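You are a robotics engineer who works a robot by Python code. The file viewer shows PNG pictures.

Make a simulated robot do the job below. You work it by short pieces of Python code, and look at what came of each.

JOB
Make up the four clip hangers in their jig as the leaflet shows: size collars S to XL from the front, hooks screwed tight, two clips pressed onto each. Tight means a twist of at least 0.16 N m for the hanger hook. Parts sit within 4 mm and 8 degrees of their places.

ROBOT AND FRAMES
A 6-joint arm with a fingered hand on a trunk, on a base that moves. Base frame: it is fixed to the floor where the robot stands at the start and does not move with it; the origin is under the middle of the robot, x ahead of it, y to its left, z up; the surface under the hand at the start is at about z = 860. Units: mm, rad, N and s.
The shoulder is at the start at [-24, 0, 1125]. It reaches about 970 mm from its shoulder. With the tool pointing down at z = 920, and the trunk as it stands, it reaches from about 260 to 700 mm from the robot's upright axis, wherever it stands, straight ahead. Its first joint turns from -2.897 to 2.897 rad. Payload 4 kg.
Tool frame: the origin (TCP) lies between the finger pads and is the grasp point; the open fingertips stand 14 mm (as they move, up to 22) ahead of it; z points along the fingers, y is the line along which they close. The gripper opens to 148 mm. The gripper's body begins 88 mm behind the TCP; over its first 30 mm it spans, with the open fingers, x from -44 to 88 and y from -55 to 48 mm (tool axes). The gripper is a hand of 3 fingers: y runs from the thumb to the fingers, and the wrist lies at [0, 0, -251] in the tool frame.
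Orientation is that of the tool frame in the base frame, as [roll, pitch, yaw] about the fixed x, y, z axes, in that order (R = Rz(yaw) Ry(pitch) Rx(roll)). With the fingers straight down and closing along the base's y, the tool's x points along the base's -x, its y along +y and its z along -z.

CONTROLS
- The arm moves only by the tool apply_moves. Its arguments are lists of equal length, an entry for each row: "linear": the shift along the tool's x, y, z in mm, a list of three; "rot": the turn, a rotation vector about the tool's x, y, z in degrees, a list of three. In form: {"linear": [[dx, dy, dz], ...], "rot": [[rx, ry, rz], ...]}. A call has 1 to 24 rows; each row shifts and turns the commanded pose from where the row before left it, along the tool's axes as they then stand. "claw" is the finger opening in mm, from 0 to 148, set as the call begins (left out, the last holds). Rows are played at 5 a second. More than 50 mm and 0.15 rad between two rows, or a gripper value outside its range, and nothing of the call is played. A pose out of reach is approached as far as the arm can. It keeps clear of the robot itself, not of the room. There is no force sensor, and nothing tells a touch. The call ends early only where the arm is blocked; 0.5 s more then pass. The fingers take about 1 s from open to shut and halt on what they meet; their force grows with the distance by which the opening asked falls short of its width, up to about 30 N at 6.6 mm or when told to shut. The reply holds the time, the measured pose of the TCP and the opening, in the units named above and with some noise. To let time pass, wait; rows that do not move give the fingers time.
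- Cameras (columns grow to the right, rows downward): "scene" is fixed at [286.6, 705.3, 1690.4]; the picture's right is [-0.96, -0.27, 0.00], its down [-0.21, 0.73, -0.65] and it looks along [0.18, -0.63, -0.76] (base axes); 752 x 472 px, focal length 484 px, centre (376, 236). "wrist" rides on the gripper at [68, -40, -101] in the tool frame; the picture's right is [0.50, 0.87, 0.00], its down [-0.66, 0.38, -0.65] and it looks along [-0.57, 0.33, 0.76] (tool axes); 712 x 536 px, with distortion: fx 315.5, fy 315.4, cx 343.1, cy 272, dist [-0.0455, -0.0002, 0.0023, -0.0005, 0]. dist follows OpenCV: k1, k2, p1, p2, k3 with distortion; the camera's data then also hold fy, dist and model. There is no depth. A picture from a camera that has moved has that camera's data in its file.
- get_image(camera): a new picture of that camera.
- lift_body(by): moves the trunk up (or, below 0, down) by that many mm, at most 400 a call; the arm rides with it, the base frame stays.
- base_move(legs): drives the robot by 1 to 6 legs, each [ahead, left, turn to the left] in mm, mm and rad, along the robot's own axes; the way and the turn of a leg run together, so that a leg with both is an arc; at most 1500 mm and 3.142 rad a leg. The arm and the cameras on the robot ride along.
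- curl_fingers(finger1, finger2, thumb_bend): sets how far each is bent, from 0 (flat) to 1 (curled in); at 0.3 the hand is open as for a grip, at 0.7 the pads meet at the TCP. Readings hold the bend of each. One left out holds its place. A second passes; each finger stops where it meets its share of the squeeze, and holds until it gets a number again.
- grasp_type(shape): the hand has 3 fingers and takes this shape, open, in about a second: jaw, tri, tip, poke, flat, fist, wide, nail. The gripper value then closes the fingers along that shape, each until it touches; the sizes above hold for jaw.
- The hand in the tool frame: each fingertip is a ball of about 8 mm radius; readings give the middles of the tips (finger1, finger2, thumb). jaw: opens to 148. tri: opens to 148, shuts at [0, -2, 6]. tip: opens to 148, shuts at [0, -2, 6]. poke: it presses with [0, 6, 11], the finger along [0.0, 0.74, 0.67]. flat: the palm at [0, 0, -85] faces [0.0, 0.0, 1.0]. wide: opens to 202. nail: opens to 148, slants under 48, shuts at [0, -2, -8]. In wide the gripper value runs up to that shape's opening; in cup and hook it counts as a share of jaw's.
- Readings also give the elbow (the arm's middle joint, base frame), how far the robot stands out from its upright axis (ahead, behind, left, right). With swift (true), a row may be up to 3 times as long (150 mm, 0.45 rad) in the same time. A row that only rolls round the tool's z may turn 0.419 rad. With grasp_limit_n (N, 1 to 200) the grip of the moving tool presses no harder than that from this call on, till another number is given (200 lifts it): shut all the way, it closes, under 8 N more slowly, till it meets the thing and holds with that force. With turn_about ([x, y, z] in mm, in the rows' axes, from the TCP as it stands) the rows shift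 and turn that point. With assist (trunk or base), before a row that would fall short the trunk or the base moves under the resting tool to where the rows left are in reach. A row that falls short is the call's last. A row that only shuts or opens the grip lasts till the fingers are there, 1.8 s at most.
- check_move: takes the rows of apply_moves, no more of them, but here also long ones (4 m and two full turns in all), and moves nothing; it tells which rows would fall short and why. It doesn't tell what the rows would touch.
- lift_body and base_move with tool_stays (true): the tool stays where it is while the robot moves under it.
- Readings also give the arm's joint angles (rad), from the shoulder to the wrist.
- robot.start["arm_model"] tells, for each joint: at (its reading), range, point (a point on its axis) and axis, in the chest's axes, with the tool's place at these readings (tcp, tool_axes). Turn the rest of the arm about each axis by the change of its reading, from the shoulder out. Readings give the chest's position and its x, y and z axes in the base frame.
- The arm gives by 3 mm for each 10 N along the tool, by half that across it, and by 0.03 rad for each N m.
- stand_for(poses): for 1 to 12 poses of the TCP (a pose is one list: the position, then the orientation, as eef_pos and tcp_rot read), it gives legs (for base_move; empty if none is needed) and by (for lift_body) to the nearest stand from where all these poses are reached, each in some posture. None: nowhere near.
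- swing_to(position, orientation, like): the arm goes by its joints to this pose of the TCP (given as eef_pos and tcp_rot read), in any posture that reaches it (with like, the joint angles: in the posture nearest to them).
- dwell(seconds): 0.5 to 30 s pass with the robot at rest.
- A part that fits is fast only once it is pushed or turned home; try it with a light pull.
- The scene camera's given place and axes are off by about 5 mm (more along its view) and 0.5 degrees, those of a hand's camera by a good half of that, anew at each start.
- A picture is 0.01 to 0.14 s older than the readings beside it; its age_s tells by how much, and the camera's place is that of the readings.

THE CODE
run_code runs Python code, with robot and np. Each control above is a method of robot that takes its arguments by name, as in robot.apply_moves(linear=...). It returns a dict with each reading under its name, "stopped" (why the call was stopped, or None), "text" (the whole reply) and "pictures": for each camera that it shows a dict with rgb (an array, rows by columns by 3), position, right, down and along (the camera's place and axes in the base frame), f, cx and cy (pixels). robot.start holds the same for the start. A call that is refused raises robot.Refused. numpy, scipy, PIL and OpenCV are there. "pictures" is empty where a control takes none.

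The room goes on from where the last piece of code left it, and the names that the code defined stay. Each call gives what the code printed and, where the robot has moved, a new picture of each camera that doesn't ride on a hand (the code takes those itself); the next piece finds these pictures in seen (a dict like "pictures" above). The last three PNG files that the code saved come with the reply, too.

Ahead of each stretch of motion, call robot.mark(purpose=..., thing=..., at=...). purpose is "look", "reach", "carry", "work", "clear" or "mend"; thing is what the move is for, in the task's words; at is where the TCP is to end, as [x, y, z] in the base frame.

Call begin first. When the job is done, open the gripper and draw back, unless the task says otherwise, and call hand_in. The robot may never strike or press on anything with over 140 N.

Request:
begin()

```text
The code runs in /workdir/runs/start0.
clock: 0.0
eef_pos: [339.9, -61.2, 1158.5]
tcp_rot: [-3.14, -0.001, 3.141]
grip_width: 148.1
shape: jaw
bend: [0.3, 0.3, 0.3]
fingertips: [[71.2, 41.3, 5.5], [-70.8, 40.7, 6.5], [0.3, -81.7, 6.0]]
joint angles: [0.188, -0.141, 0.0, 1.953, 0.026, 1.199, -1.766]
elbow: [8.2, 2.1, 1500.5]
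trunk travel left (down, up): [-275.0, 42.0]
robot x, y, heading: [-2.6, -0.9, -0.001]
stands out: [423.0, 278.0, 353.0, 260.0]
chest position: [-54.0, -0.3, 1129.1]
chest axes: [[0.9912, 0.0, -0.1322], [0.0, 1.0, 0.0], [0.1322, 0.0, 0.9912]]
at 0 s; pictures: scene
```

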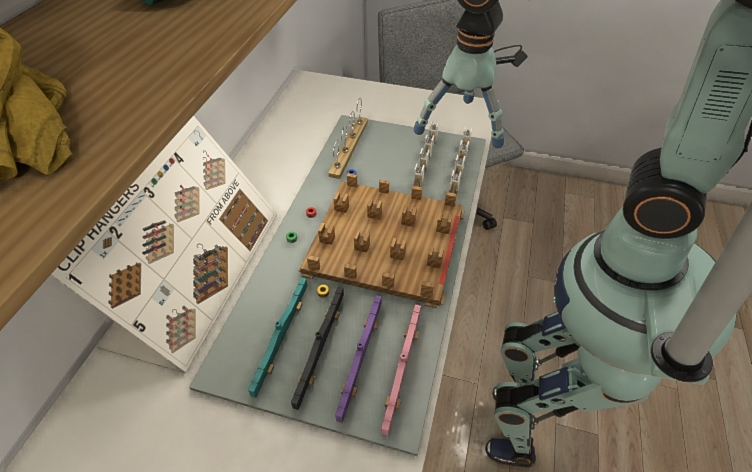

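```python
import numpy as np, cv2
from PIL import Image
print(robot.start.keys())
print(robot.start['arm_model'])
s=robot.get_image(camera='scene'); w=robot.get_image(camera='wrist')
print(s.keys()); print(s['text']); print(w['text'])
S=s['pictures']['scene']; W=w['pictures']['wrist']
print({k:v for k,v in W.items() if k!='rgb'})
print({k:v for k,v in S.items() if k!='rgb'})
Image.fromarray(W['rgb']).resize((1424,1072),Image.LANCZOS).save('w.png')
Image.fromarray(S['rgb'][100:390,40:290]).resize((1250,1450),Image.LANCZOS).save('leaf.png')
Image.fromarray(S['rgb'][80:460,180:510]).resize((1320,1520),Image.LANCZOS).save('s.png')
```

```text
dict_keys(['stopped', 'text', 'clock', 'eef_pos', 'tcp_rot', 'grip_width', 'shape', 'bend', 'fingertips', 'joint angles', 'elbow', 'trunk travel left (down, up)', 'robot x, y, heading', 'stands out', 'chest position', 'chest axes', 'pictures', 'arm_model'])
{'at': [0.18797, -0.1419, 0.0, 1.95355, 0.02653, 1.19974, -1.7668], 'range': [[-2.86234, 2.86234], [-1.46608, 2.05949], [0.0, 0.0], [0.03491, 2.56563], [-2.86234, 2.86234], [-2.00713, 2.00713], [-3.00197, 3.00197]], 'point': [[30.0, 0.0, -167.5], [30.0, 0.0, 0.0], [14.4, 3.0, 111.2], [15.0, 2.9, 376.0], [129.4, -18.9, 386.6], [353.6, -61.5, 330.5], [362.9, -61.5, 261.1]], 'axis': [[0.0, 0.0, -1.0], [0.1868, 0.9824, 0.0], [0.0, 0.0, 0.0], [0.1868, 0.9824, 0.0], [0.9541, -0.1814, -0.2385], [0.193, 0.9809, 0.0257], [0.1323, -0.0001, -0.9912]], 'slides': [False, False, False, False, False, False, False], 'tcp': [386.8, -61.6, 82.0], 'tool_axes': [[-0.9912, -0.0001, -0.1323], [0.0, 1.0, -0.0001], [0.1323, -0.0001, -0.9912]]}
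dict_keys(['stopped', 'text', 'taken', 'pictures'])
taken
taken
{'position': array([ 271.9, -100.7, 1260.9]), 'right': array([-5.001e-01,  8.660e-01, -4.000e-04]), 'down': array([0.6546, 0.3783, 0.6544]), 'along': array([ 0.5669,  0.3271, -0.7561]), 'f': 315.5, 'cx': 343.1, 'cy': 272.0, 'fy': 315.4, 'dist': array([-0.0455, -0.0002,  0.0023, -0.0005,  0.    ]), 'model': 'radial', 'age_s': 0.046}
{'position': array([ 286.6,  705.3, 1690.4]), 'right': array([-0.9625, -0.2714,  0.    ]), 'down': array([-0.2052,  0.7278, -0.6543]), 'along': array([ 0.1776, -0.6298, -0.7562]), 'f': 483.6, 'cx': 376.0, 'cy': 236.0, 'age_s': 0.042}
at 0 s; pictures: w.png, leaf.png, s.png
```

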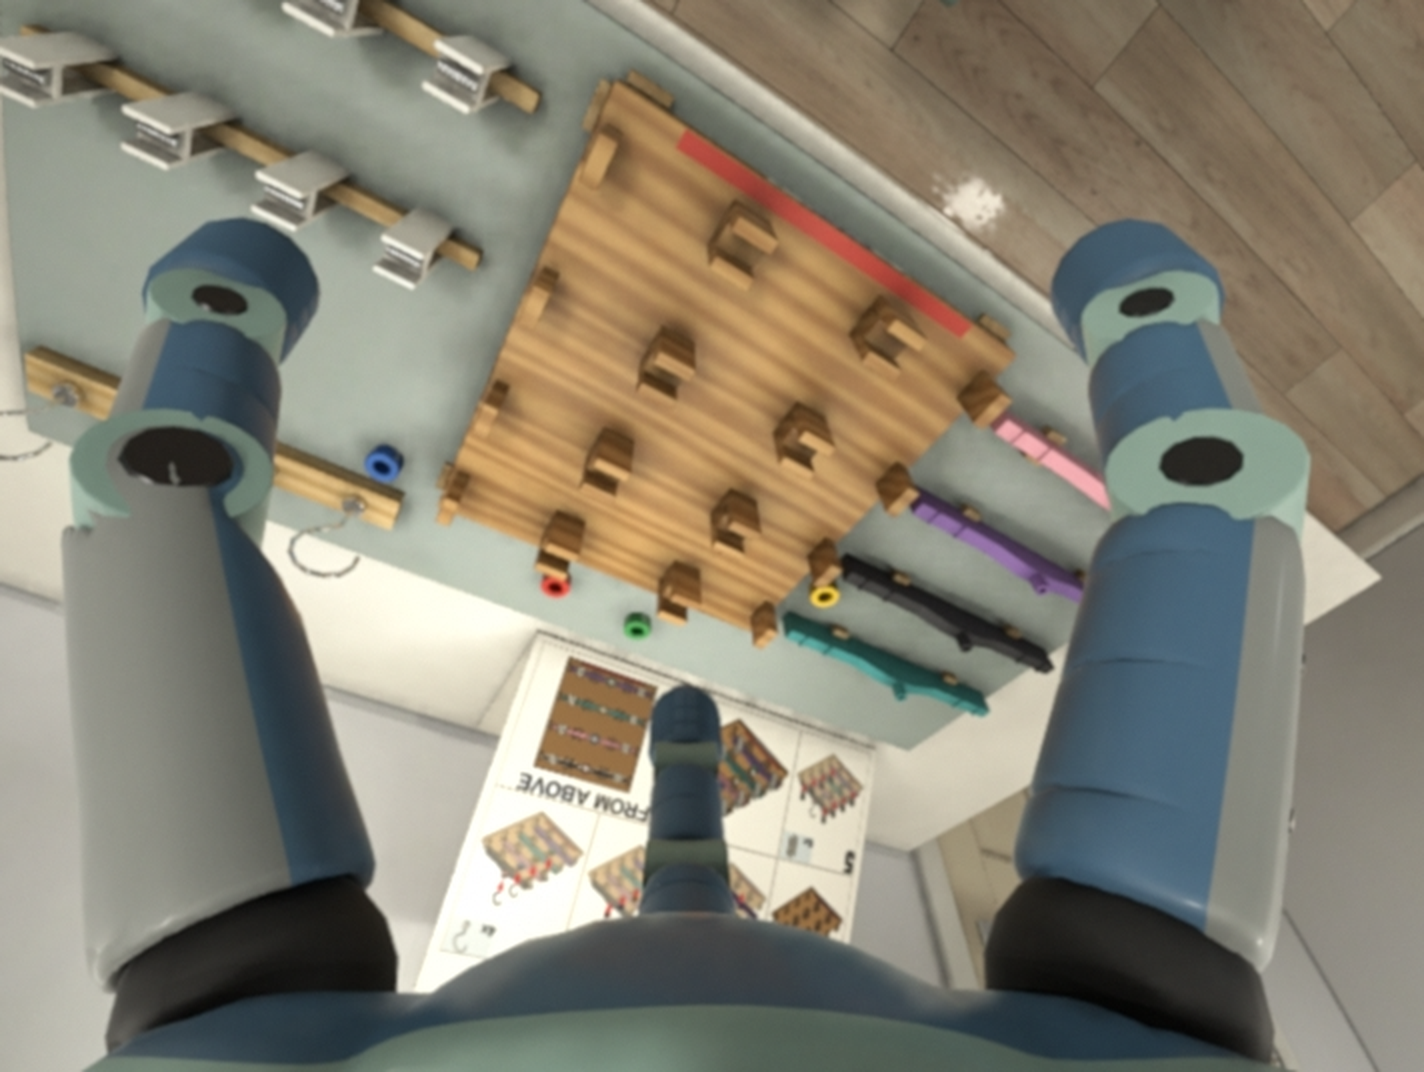

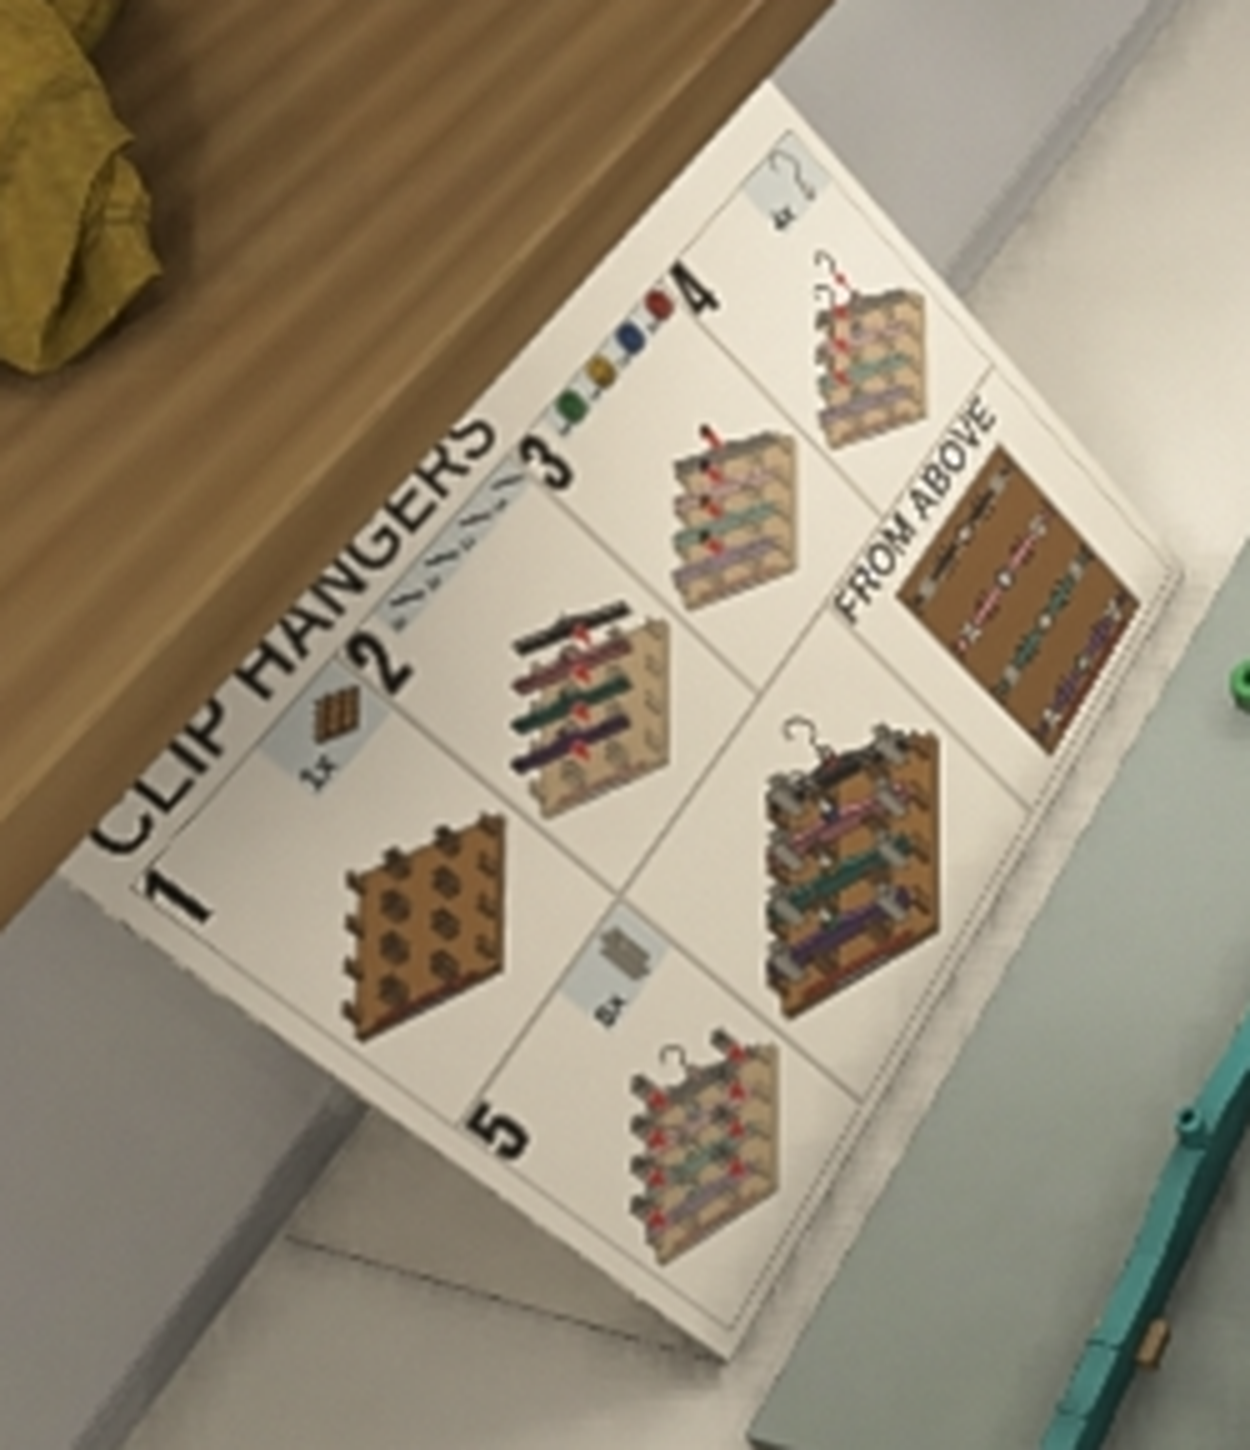

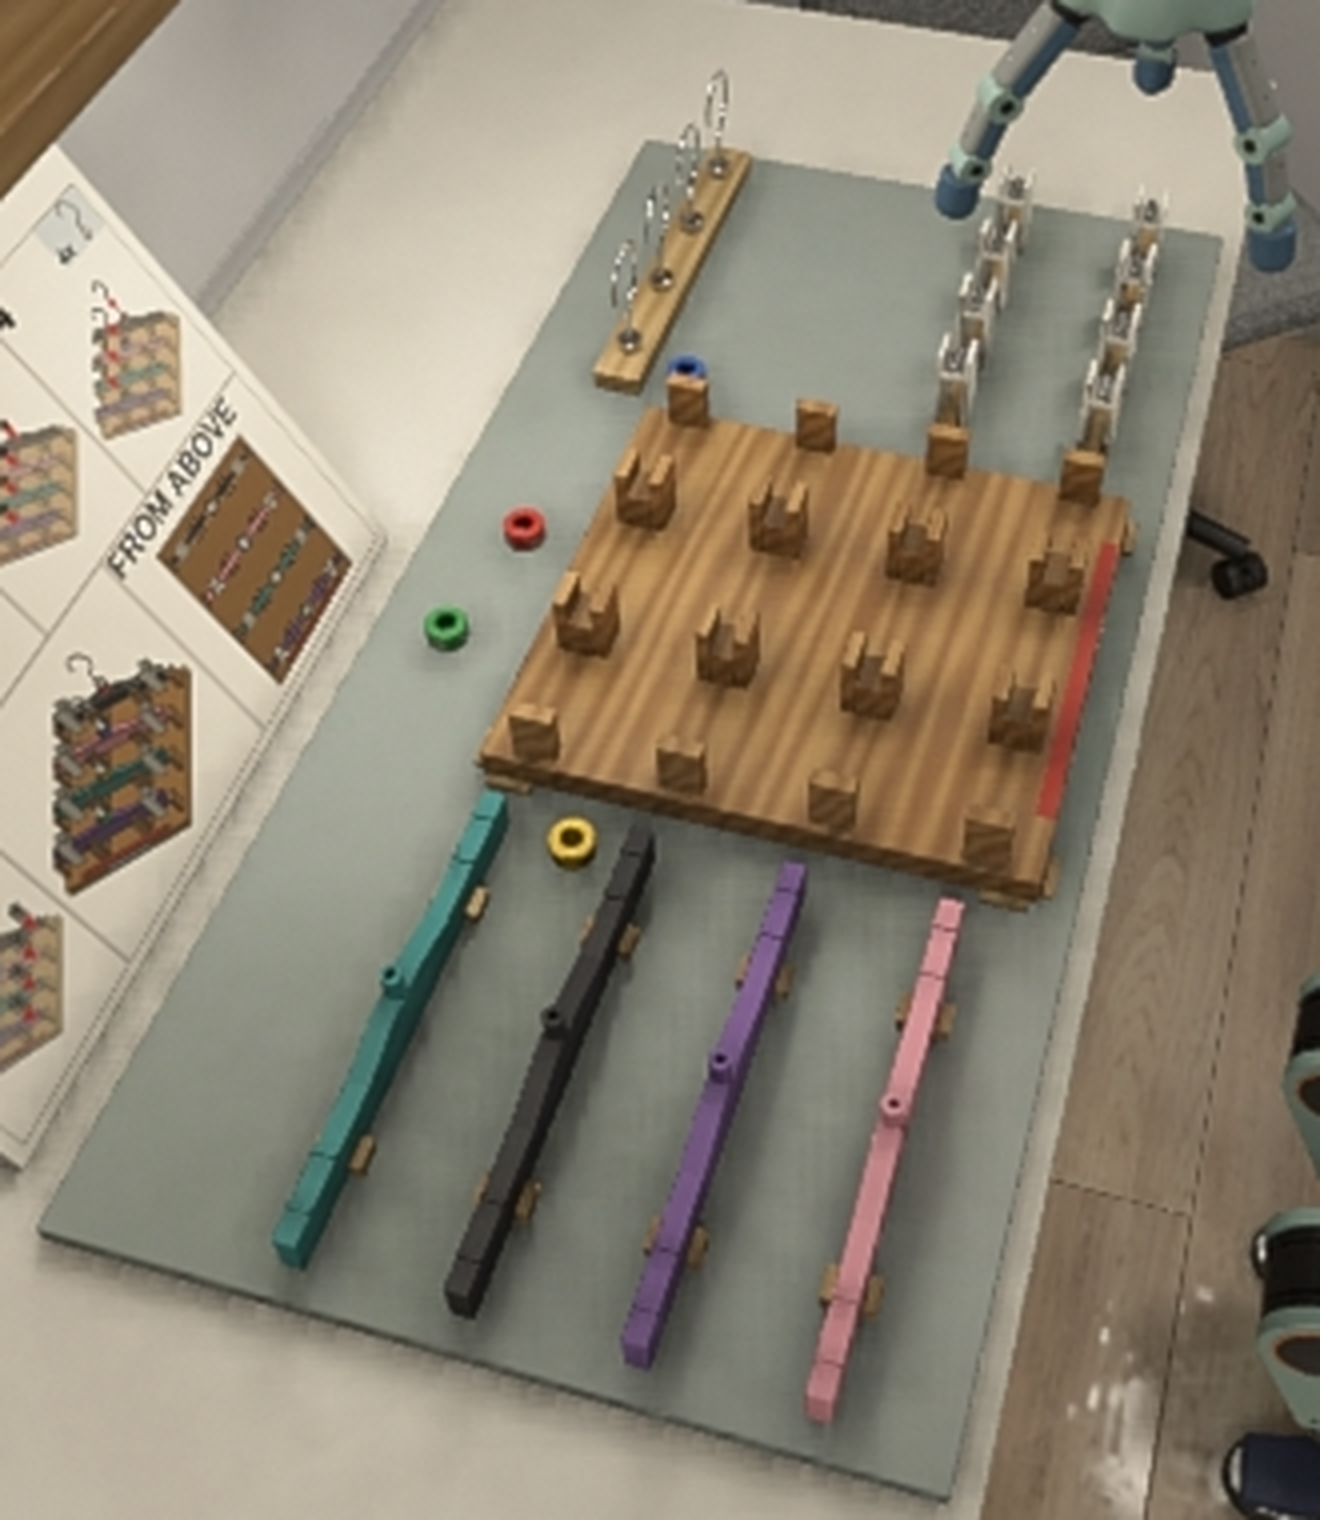

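```python
from scipy.spatial.transform import Rotation as Rot
def avg(cam,n=8):
    ims=[];P=[]
    for i in range(n):
        p=robot.get_image(camera=cam)['pictures'][cam]; ims.append(p['rgb'].astype(np.float32)); P.append(p)
    q=dict(P[-1]); q['rgb']=np.mean(ims,0)
    for k in ['position','right','down','along']: q[k]=np.mean([p[k] for p in P],0)
    return q
def Rc(c): 
    R=np.array([c['right'],c['down'],c['along']]); u,_,vt=np.linalg.svd(R); return u@vt
def proj(c,X):
    X=np.asarray(X,float); sh=X.shape[:-1]
    p=(X.reshape(-1,3)-c['position'])@Rc(c).T
    x=p[:,0]/p[:,2];y=p[:,1]/p[:,2]
    if 'dist' in c:
        k1,k2,p1,p2,k3=c['dist']; r2=x*x+y*y; f=1+k1*r2+k2*r2**2+k3*r2**3
        x,y=x*f+2*p1*x*y+p2*(r2+2*x*x), y*f+p1*(r2+2*y*y)+2*p2*x*y
    return np.stack([c['f']*x+c['cx'],c.get('fy',c['f'])*y+c['cy']],-1).reshape(sh+(2,))
def ray(c,uv):
    K=np.array([[c['f'],0,c['cx']],[0,c.get('fy',c['f']),c['cy']],[0,0,1]])
    n=cv2.undistortPointsIter(np.array(uv,float).reshape(-1,1,2),K,np.array(c.get('dist',np.zeros(5)),float),None,None,(3,50,1e-9)).reshape(-1,2)
    d=np.c_[n,np.ones(len(n))]@Rc(c); d/=np.linalg.norm(d,axis=1)[:,None]
    return d[0] if np.ndim(uv)==1 else d
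def onz(c,uv,z):
    d=ray(c,uv); t=(z-c['position'][2])/d[...,2]
    return c['position']+d*t[...,None] if np.ndim(uv)>1 else c['position']+d*t
def tri(obs):
    A=np.zeros((3,3));b=np.zeros(3)
    for c,uv in obs:
        d=ray(c,uv);M=np.eye(3)-np.outer(d,d);A+=M;b+=M@c['position']
    X=np.linalg.solve(A,b)
    return X,[np.round(proj(c,X)-np.array(uv),1) for c,uv in obs]
def save(a,name): Image.fromarray(np.clip(a,0,255).astype(np.uint8)).save(name)
def crop(c,x0,y0,x1,y1,s,name,grid=10,pts=None,gam=1.0):
    # pixel centre convention: integer = centre of pixel
    W_=int((x1-x0)*s);H_=int((y1-y0)*s)
    mx,my=np.meshgrid(x0+np.arange(W_)/s,y0+np.arange(H_)/s)
    im=cv2.remap(c['rgb'].astype(np.float32),mx.astype(np.float32),my.astype(np.float32),cv2.INTER_CUBIC)
    im=(255*(np.clip(im,0,255)/255)**gam).astype(np.uint8).copy()
    if grid:
        for x in range(int(np.ceil(x0/grid))*grid,int(x1),grid):
            X=int((x-x0)*s); cv2.line(im,(X,0),(X,8),(255,255,0),1); cv2.putText(im,str(x),(X-10,20),0,0.38,(255,255,0),1)
        for y in range(int(np.ceil(y0/grid))*grid,int(y1),grid):
            Y=int((y-y0)*s); cv2.line(im,(0,Y),(8,Y),(255,255,0),1); cv2.putText(im,str(y),(10,Y+4),0,0.38,(255,255,0),1)
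    if pts is not None:
        for p in np.reshape(pts,(-1,2)):
            cv2.circle(im,(int(round((p[0]-x0)*s)),int(round((p[1]-y0)*s))),2,(255,0,255),-1)
    if name: save(im,name)
    return im
def ortho(c,z,x0,x1,y0,y1,s,name,grid=20):
    # up = +x, left = +y
    xs=x1-np.arange(int((x1-x0)*s))/s; ys=y1-np.arange(int((y1-y0)*s))/s
    Y,X=np.meshgrid(ys,xs); uv=proj(c,np.stack([X,Y,np.full_like(X,z)],-1)).astype(np.float32)
    im=np.clip(cv2.remap(c['rgb'].astype(np.float32),uv[...,0],uv[...,1],cv2.INTER_CUBIC),0,255).astype(np.uint8).copy()
    for x in range(int(np.ceil(x0/grid))*grid,int(x1),grid):
        r=int((x1-x)*s); cv2.line(im,(0,r),(8,r),(255,255,0),1); cv2.putText(im,str(x),(10,r+4),0,0.38,(255,255,0),1)
    for y in range(int(np.ceil(y0/grid))*grid,int(y1),grid):
        r=int((y1-y)*s); cv2.line(im,(r,0),(r,8),(255,255,0),1); cv2.putText(im,str(y),(r-12,20),0,0.38,(255,255,0),1)
    if name: save(im,name)
    return im
S0=avg('scene',16); W0=avg('wrist',16)
# leaflet rectification
src=np.float32([[130,885],[790,130],[1170,570],[728,1330]])/5+np.float32([40,100])-0.4
dst=np.float32([[60,160],[1460,160],[1460,1060],[60,1060]])
H=cv2.getPerspectiveTransform(src,dst)
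save(cv2.warpPerspective(S0['rgb'],H,(1520,1120),flags=cv2.INTER_LANCZOS4),'leaf.png')
ortho(S0,860,180,650,-400,420,2,'o.png',40)
im=crop(W0,200,300,450,500,6,None,grid=0); save(im[::-1,::-1],'w.png')
```

```text
at 0 s; pictures: leaf.png, o.png, w.png
```

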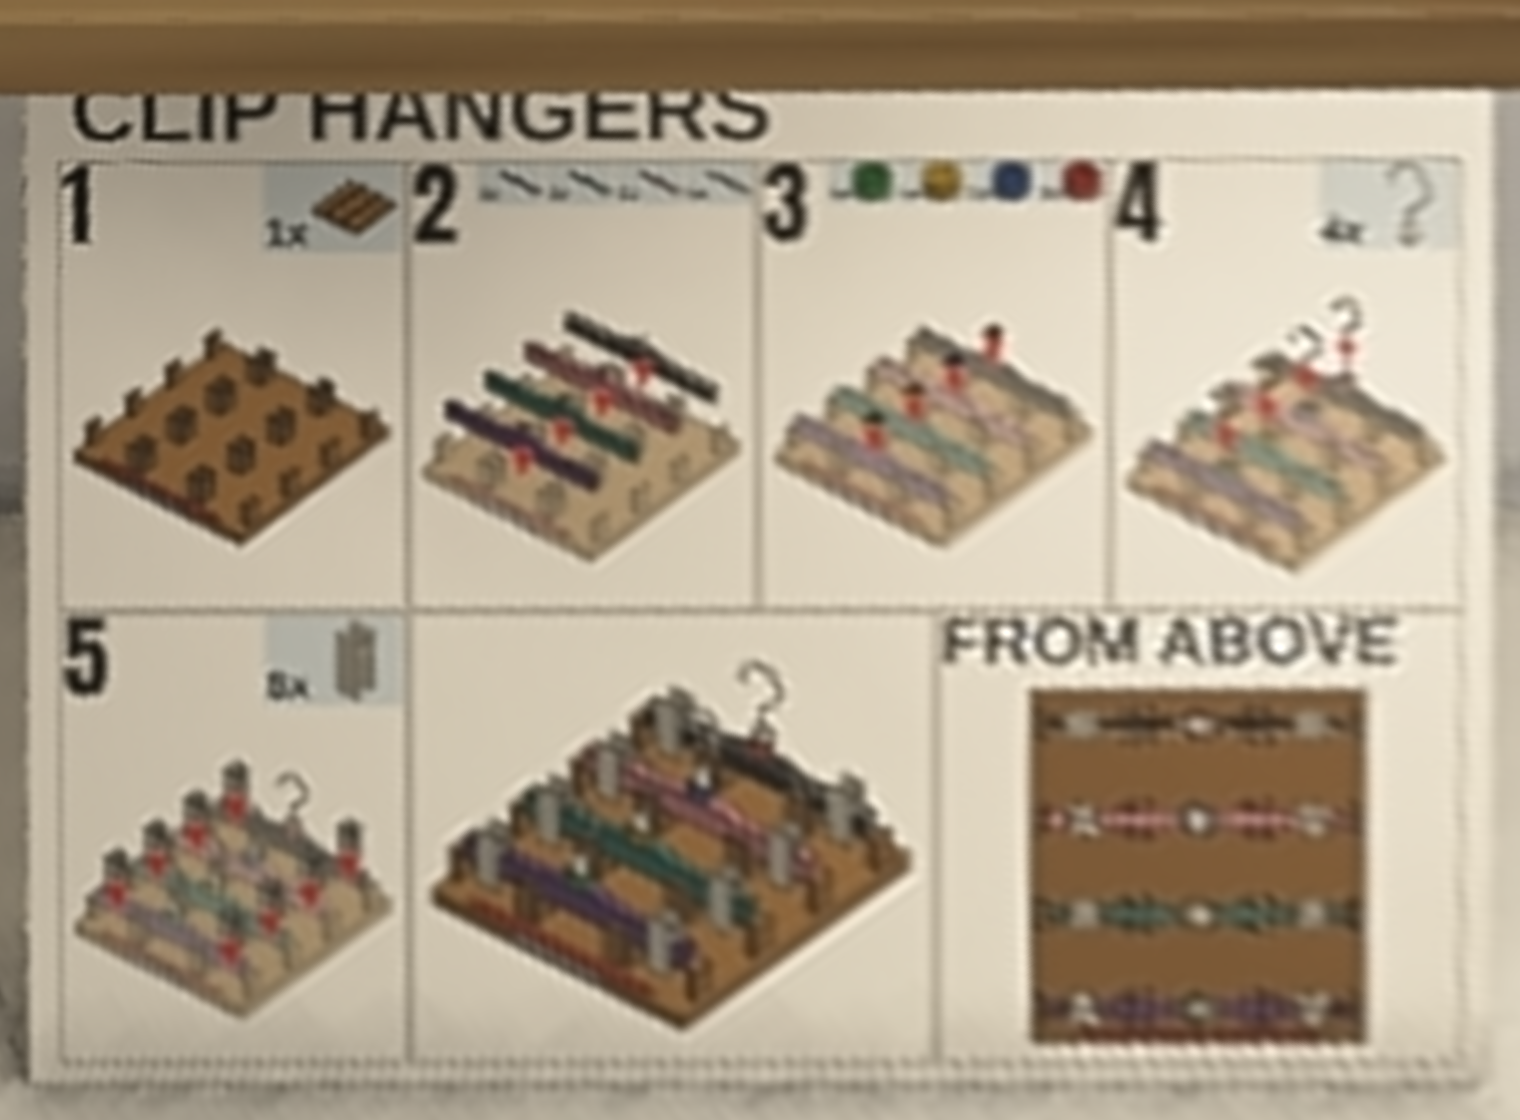

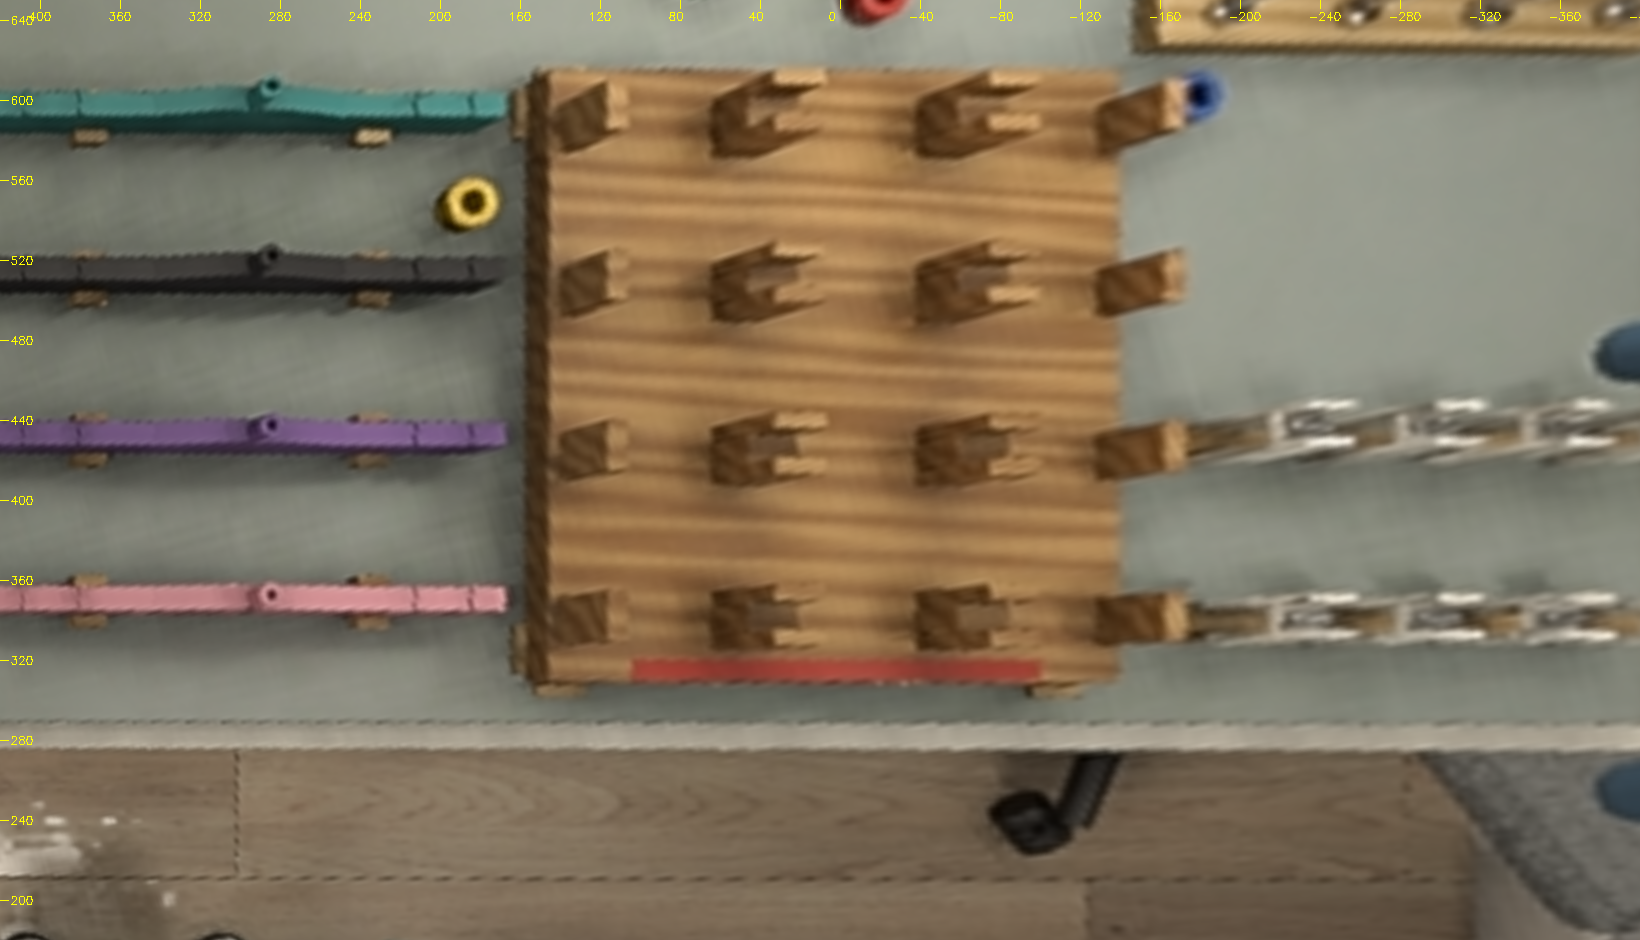

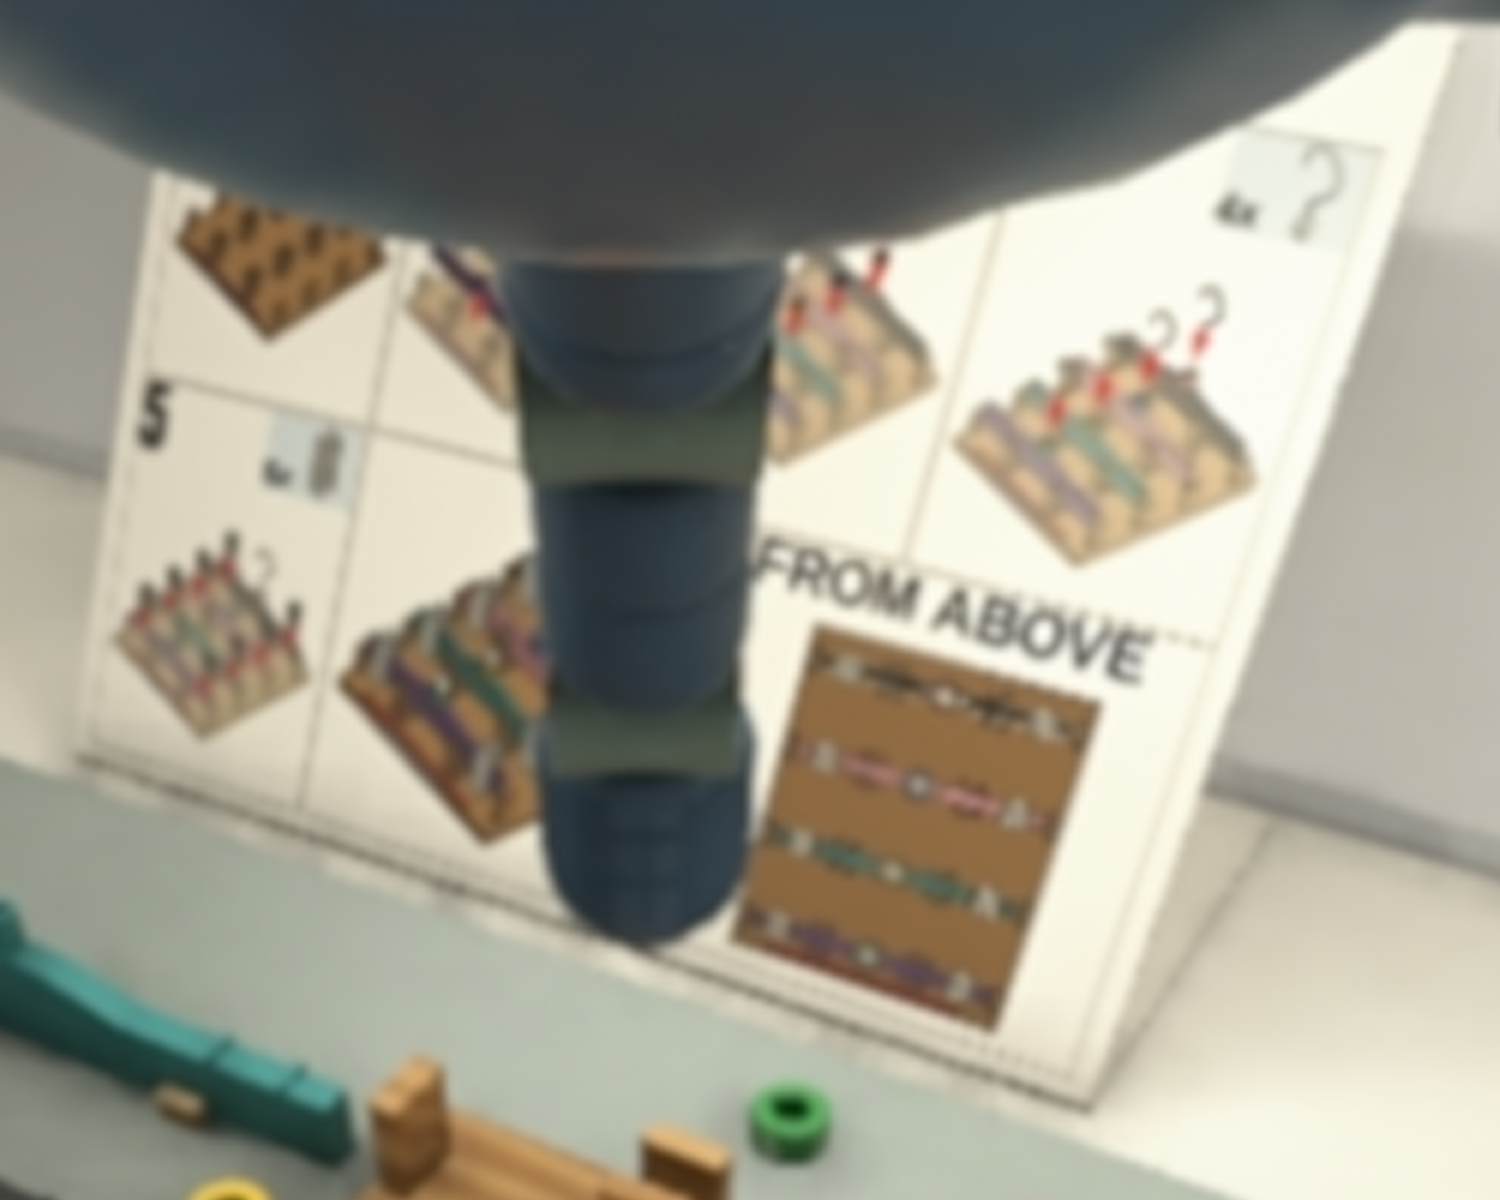

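```python
crop(S0,0,0,752,472,2.2,'s.png',grid=50)
crop(W0,0,0,300,300,5,'w.png',grid=20)
crop(W0,270,120,570,380,5,'w2.png',grid=20)
```

```text
at 0 s; pictures: s.png, w.png, w2.png
```

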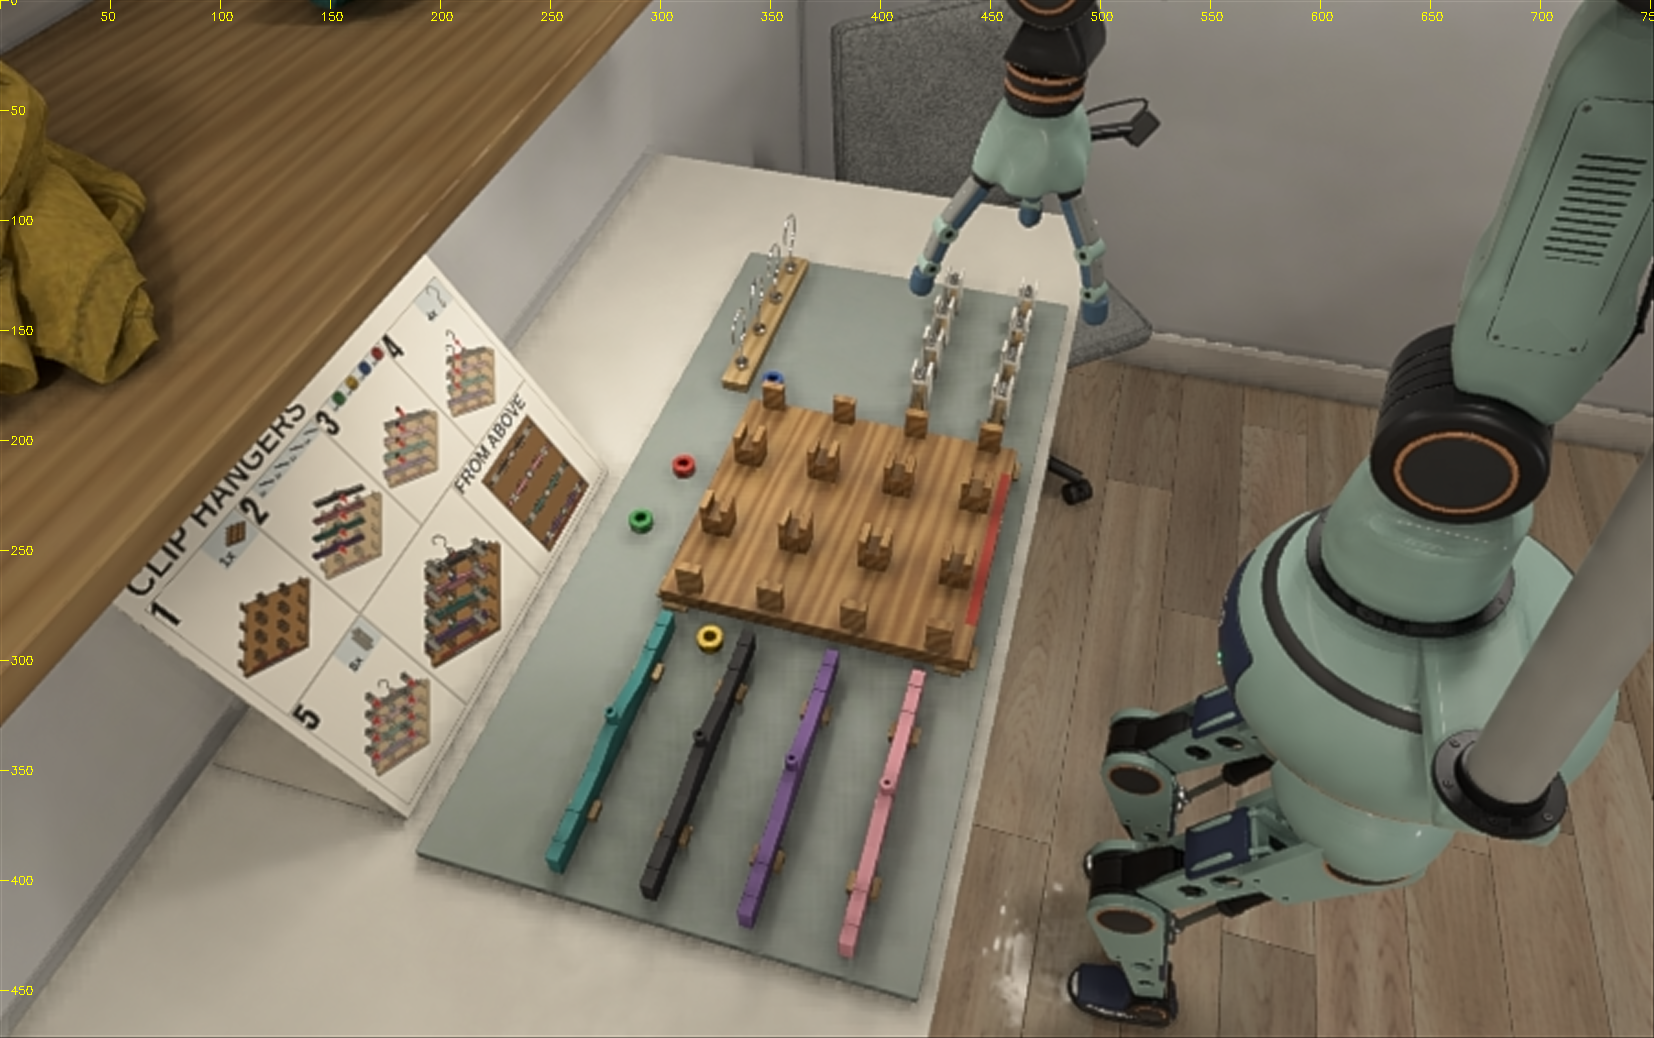

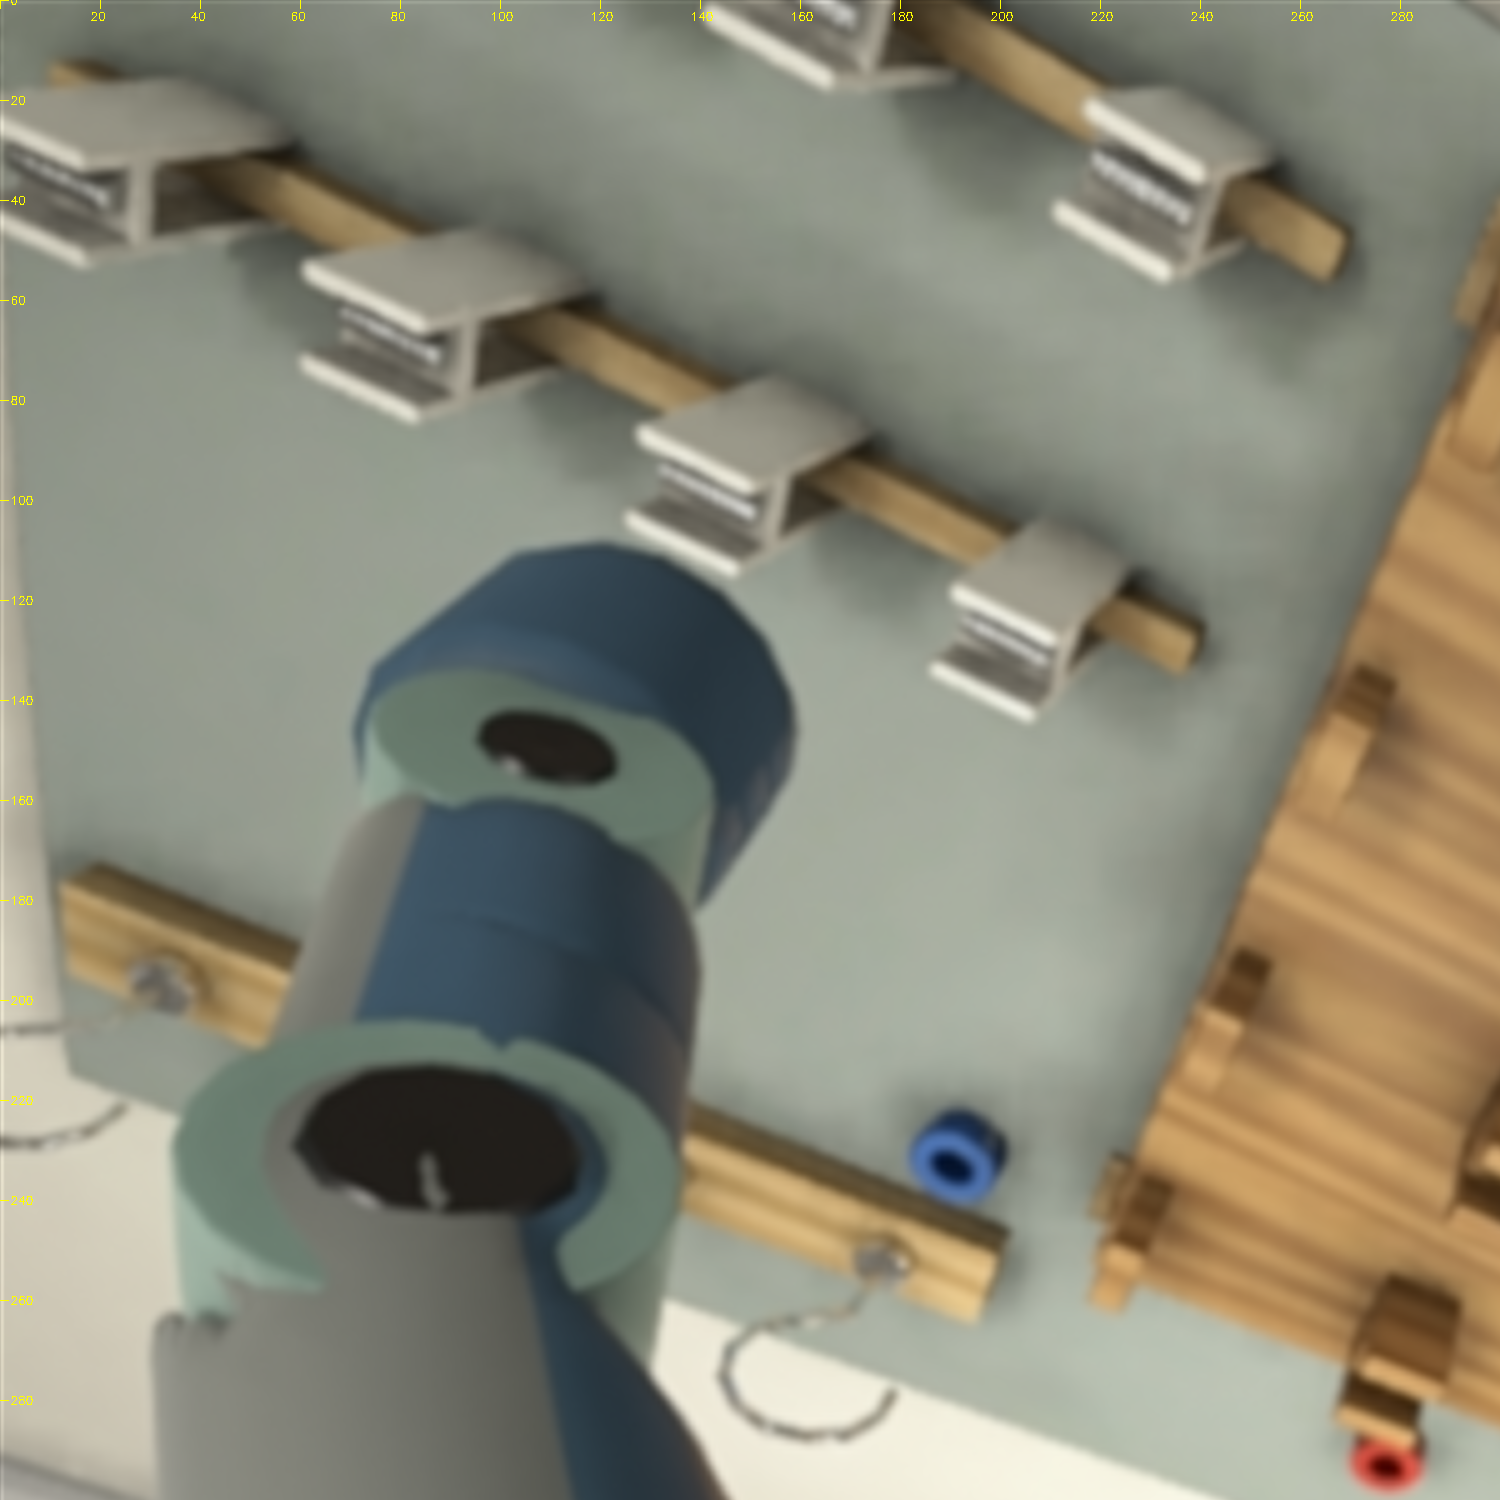

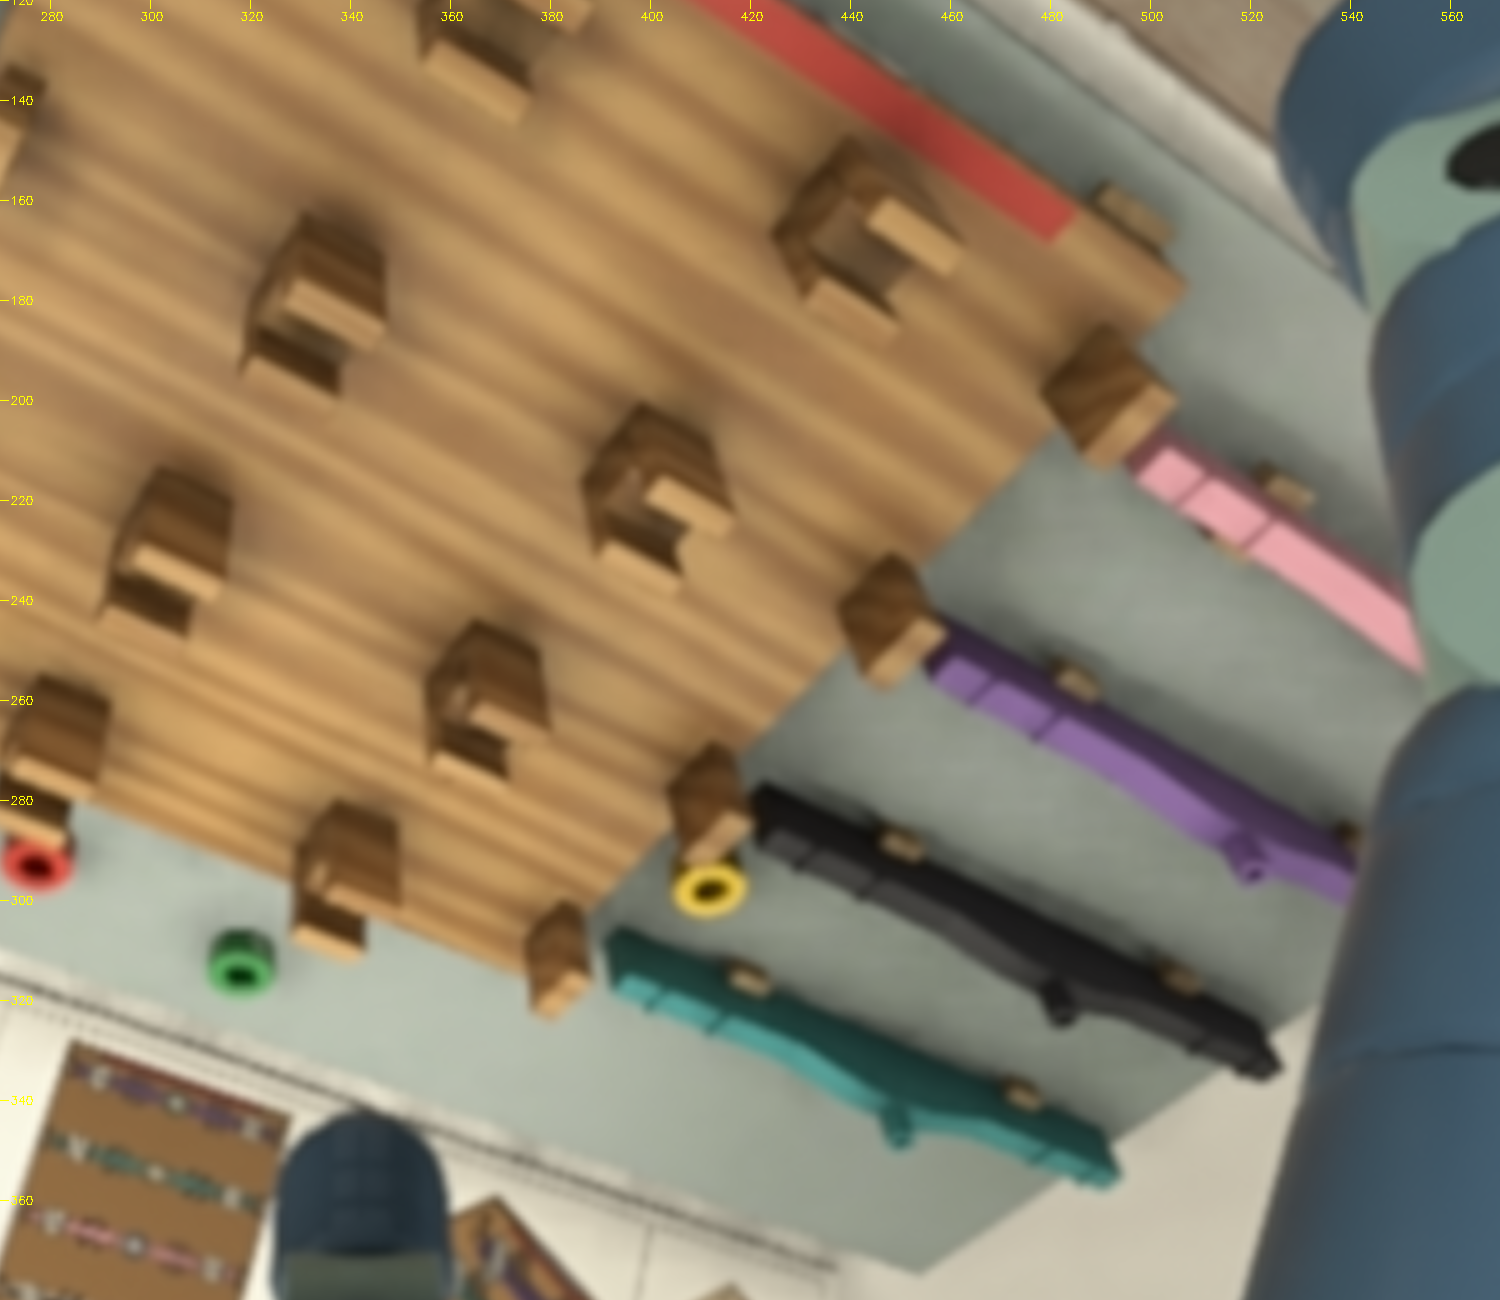

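```python
crop(S0,280,160,480,320,8,'s.png',grid=10)
crop(S0,230,270,440,450,7,'s2.png',grid=10)
crop(S0,320,90,490,210,9,'s3.png',grid=10)
```

```text
at 0 s; pictures: s.png, s2.png, s3.png
```

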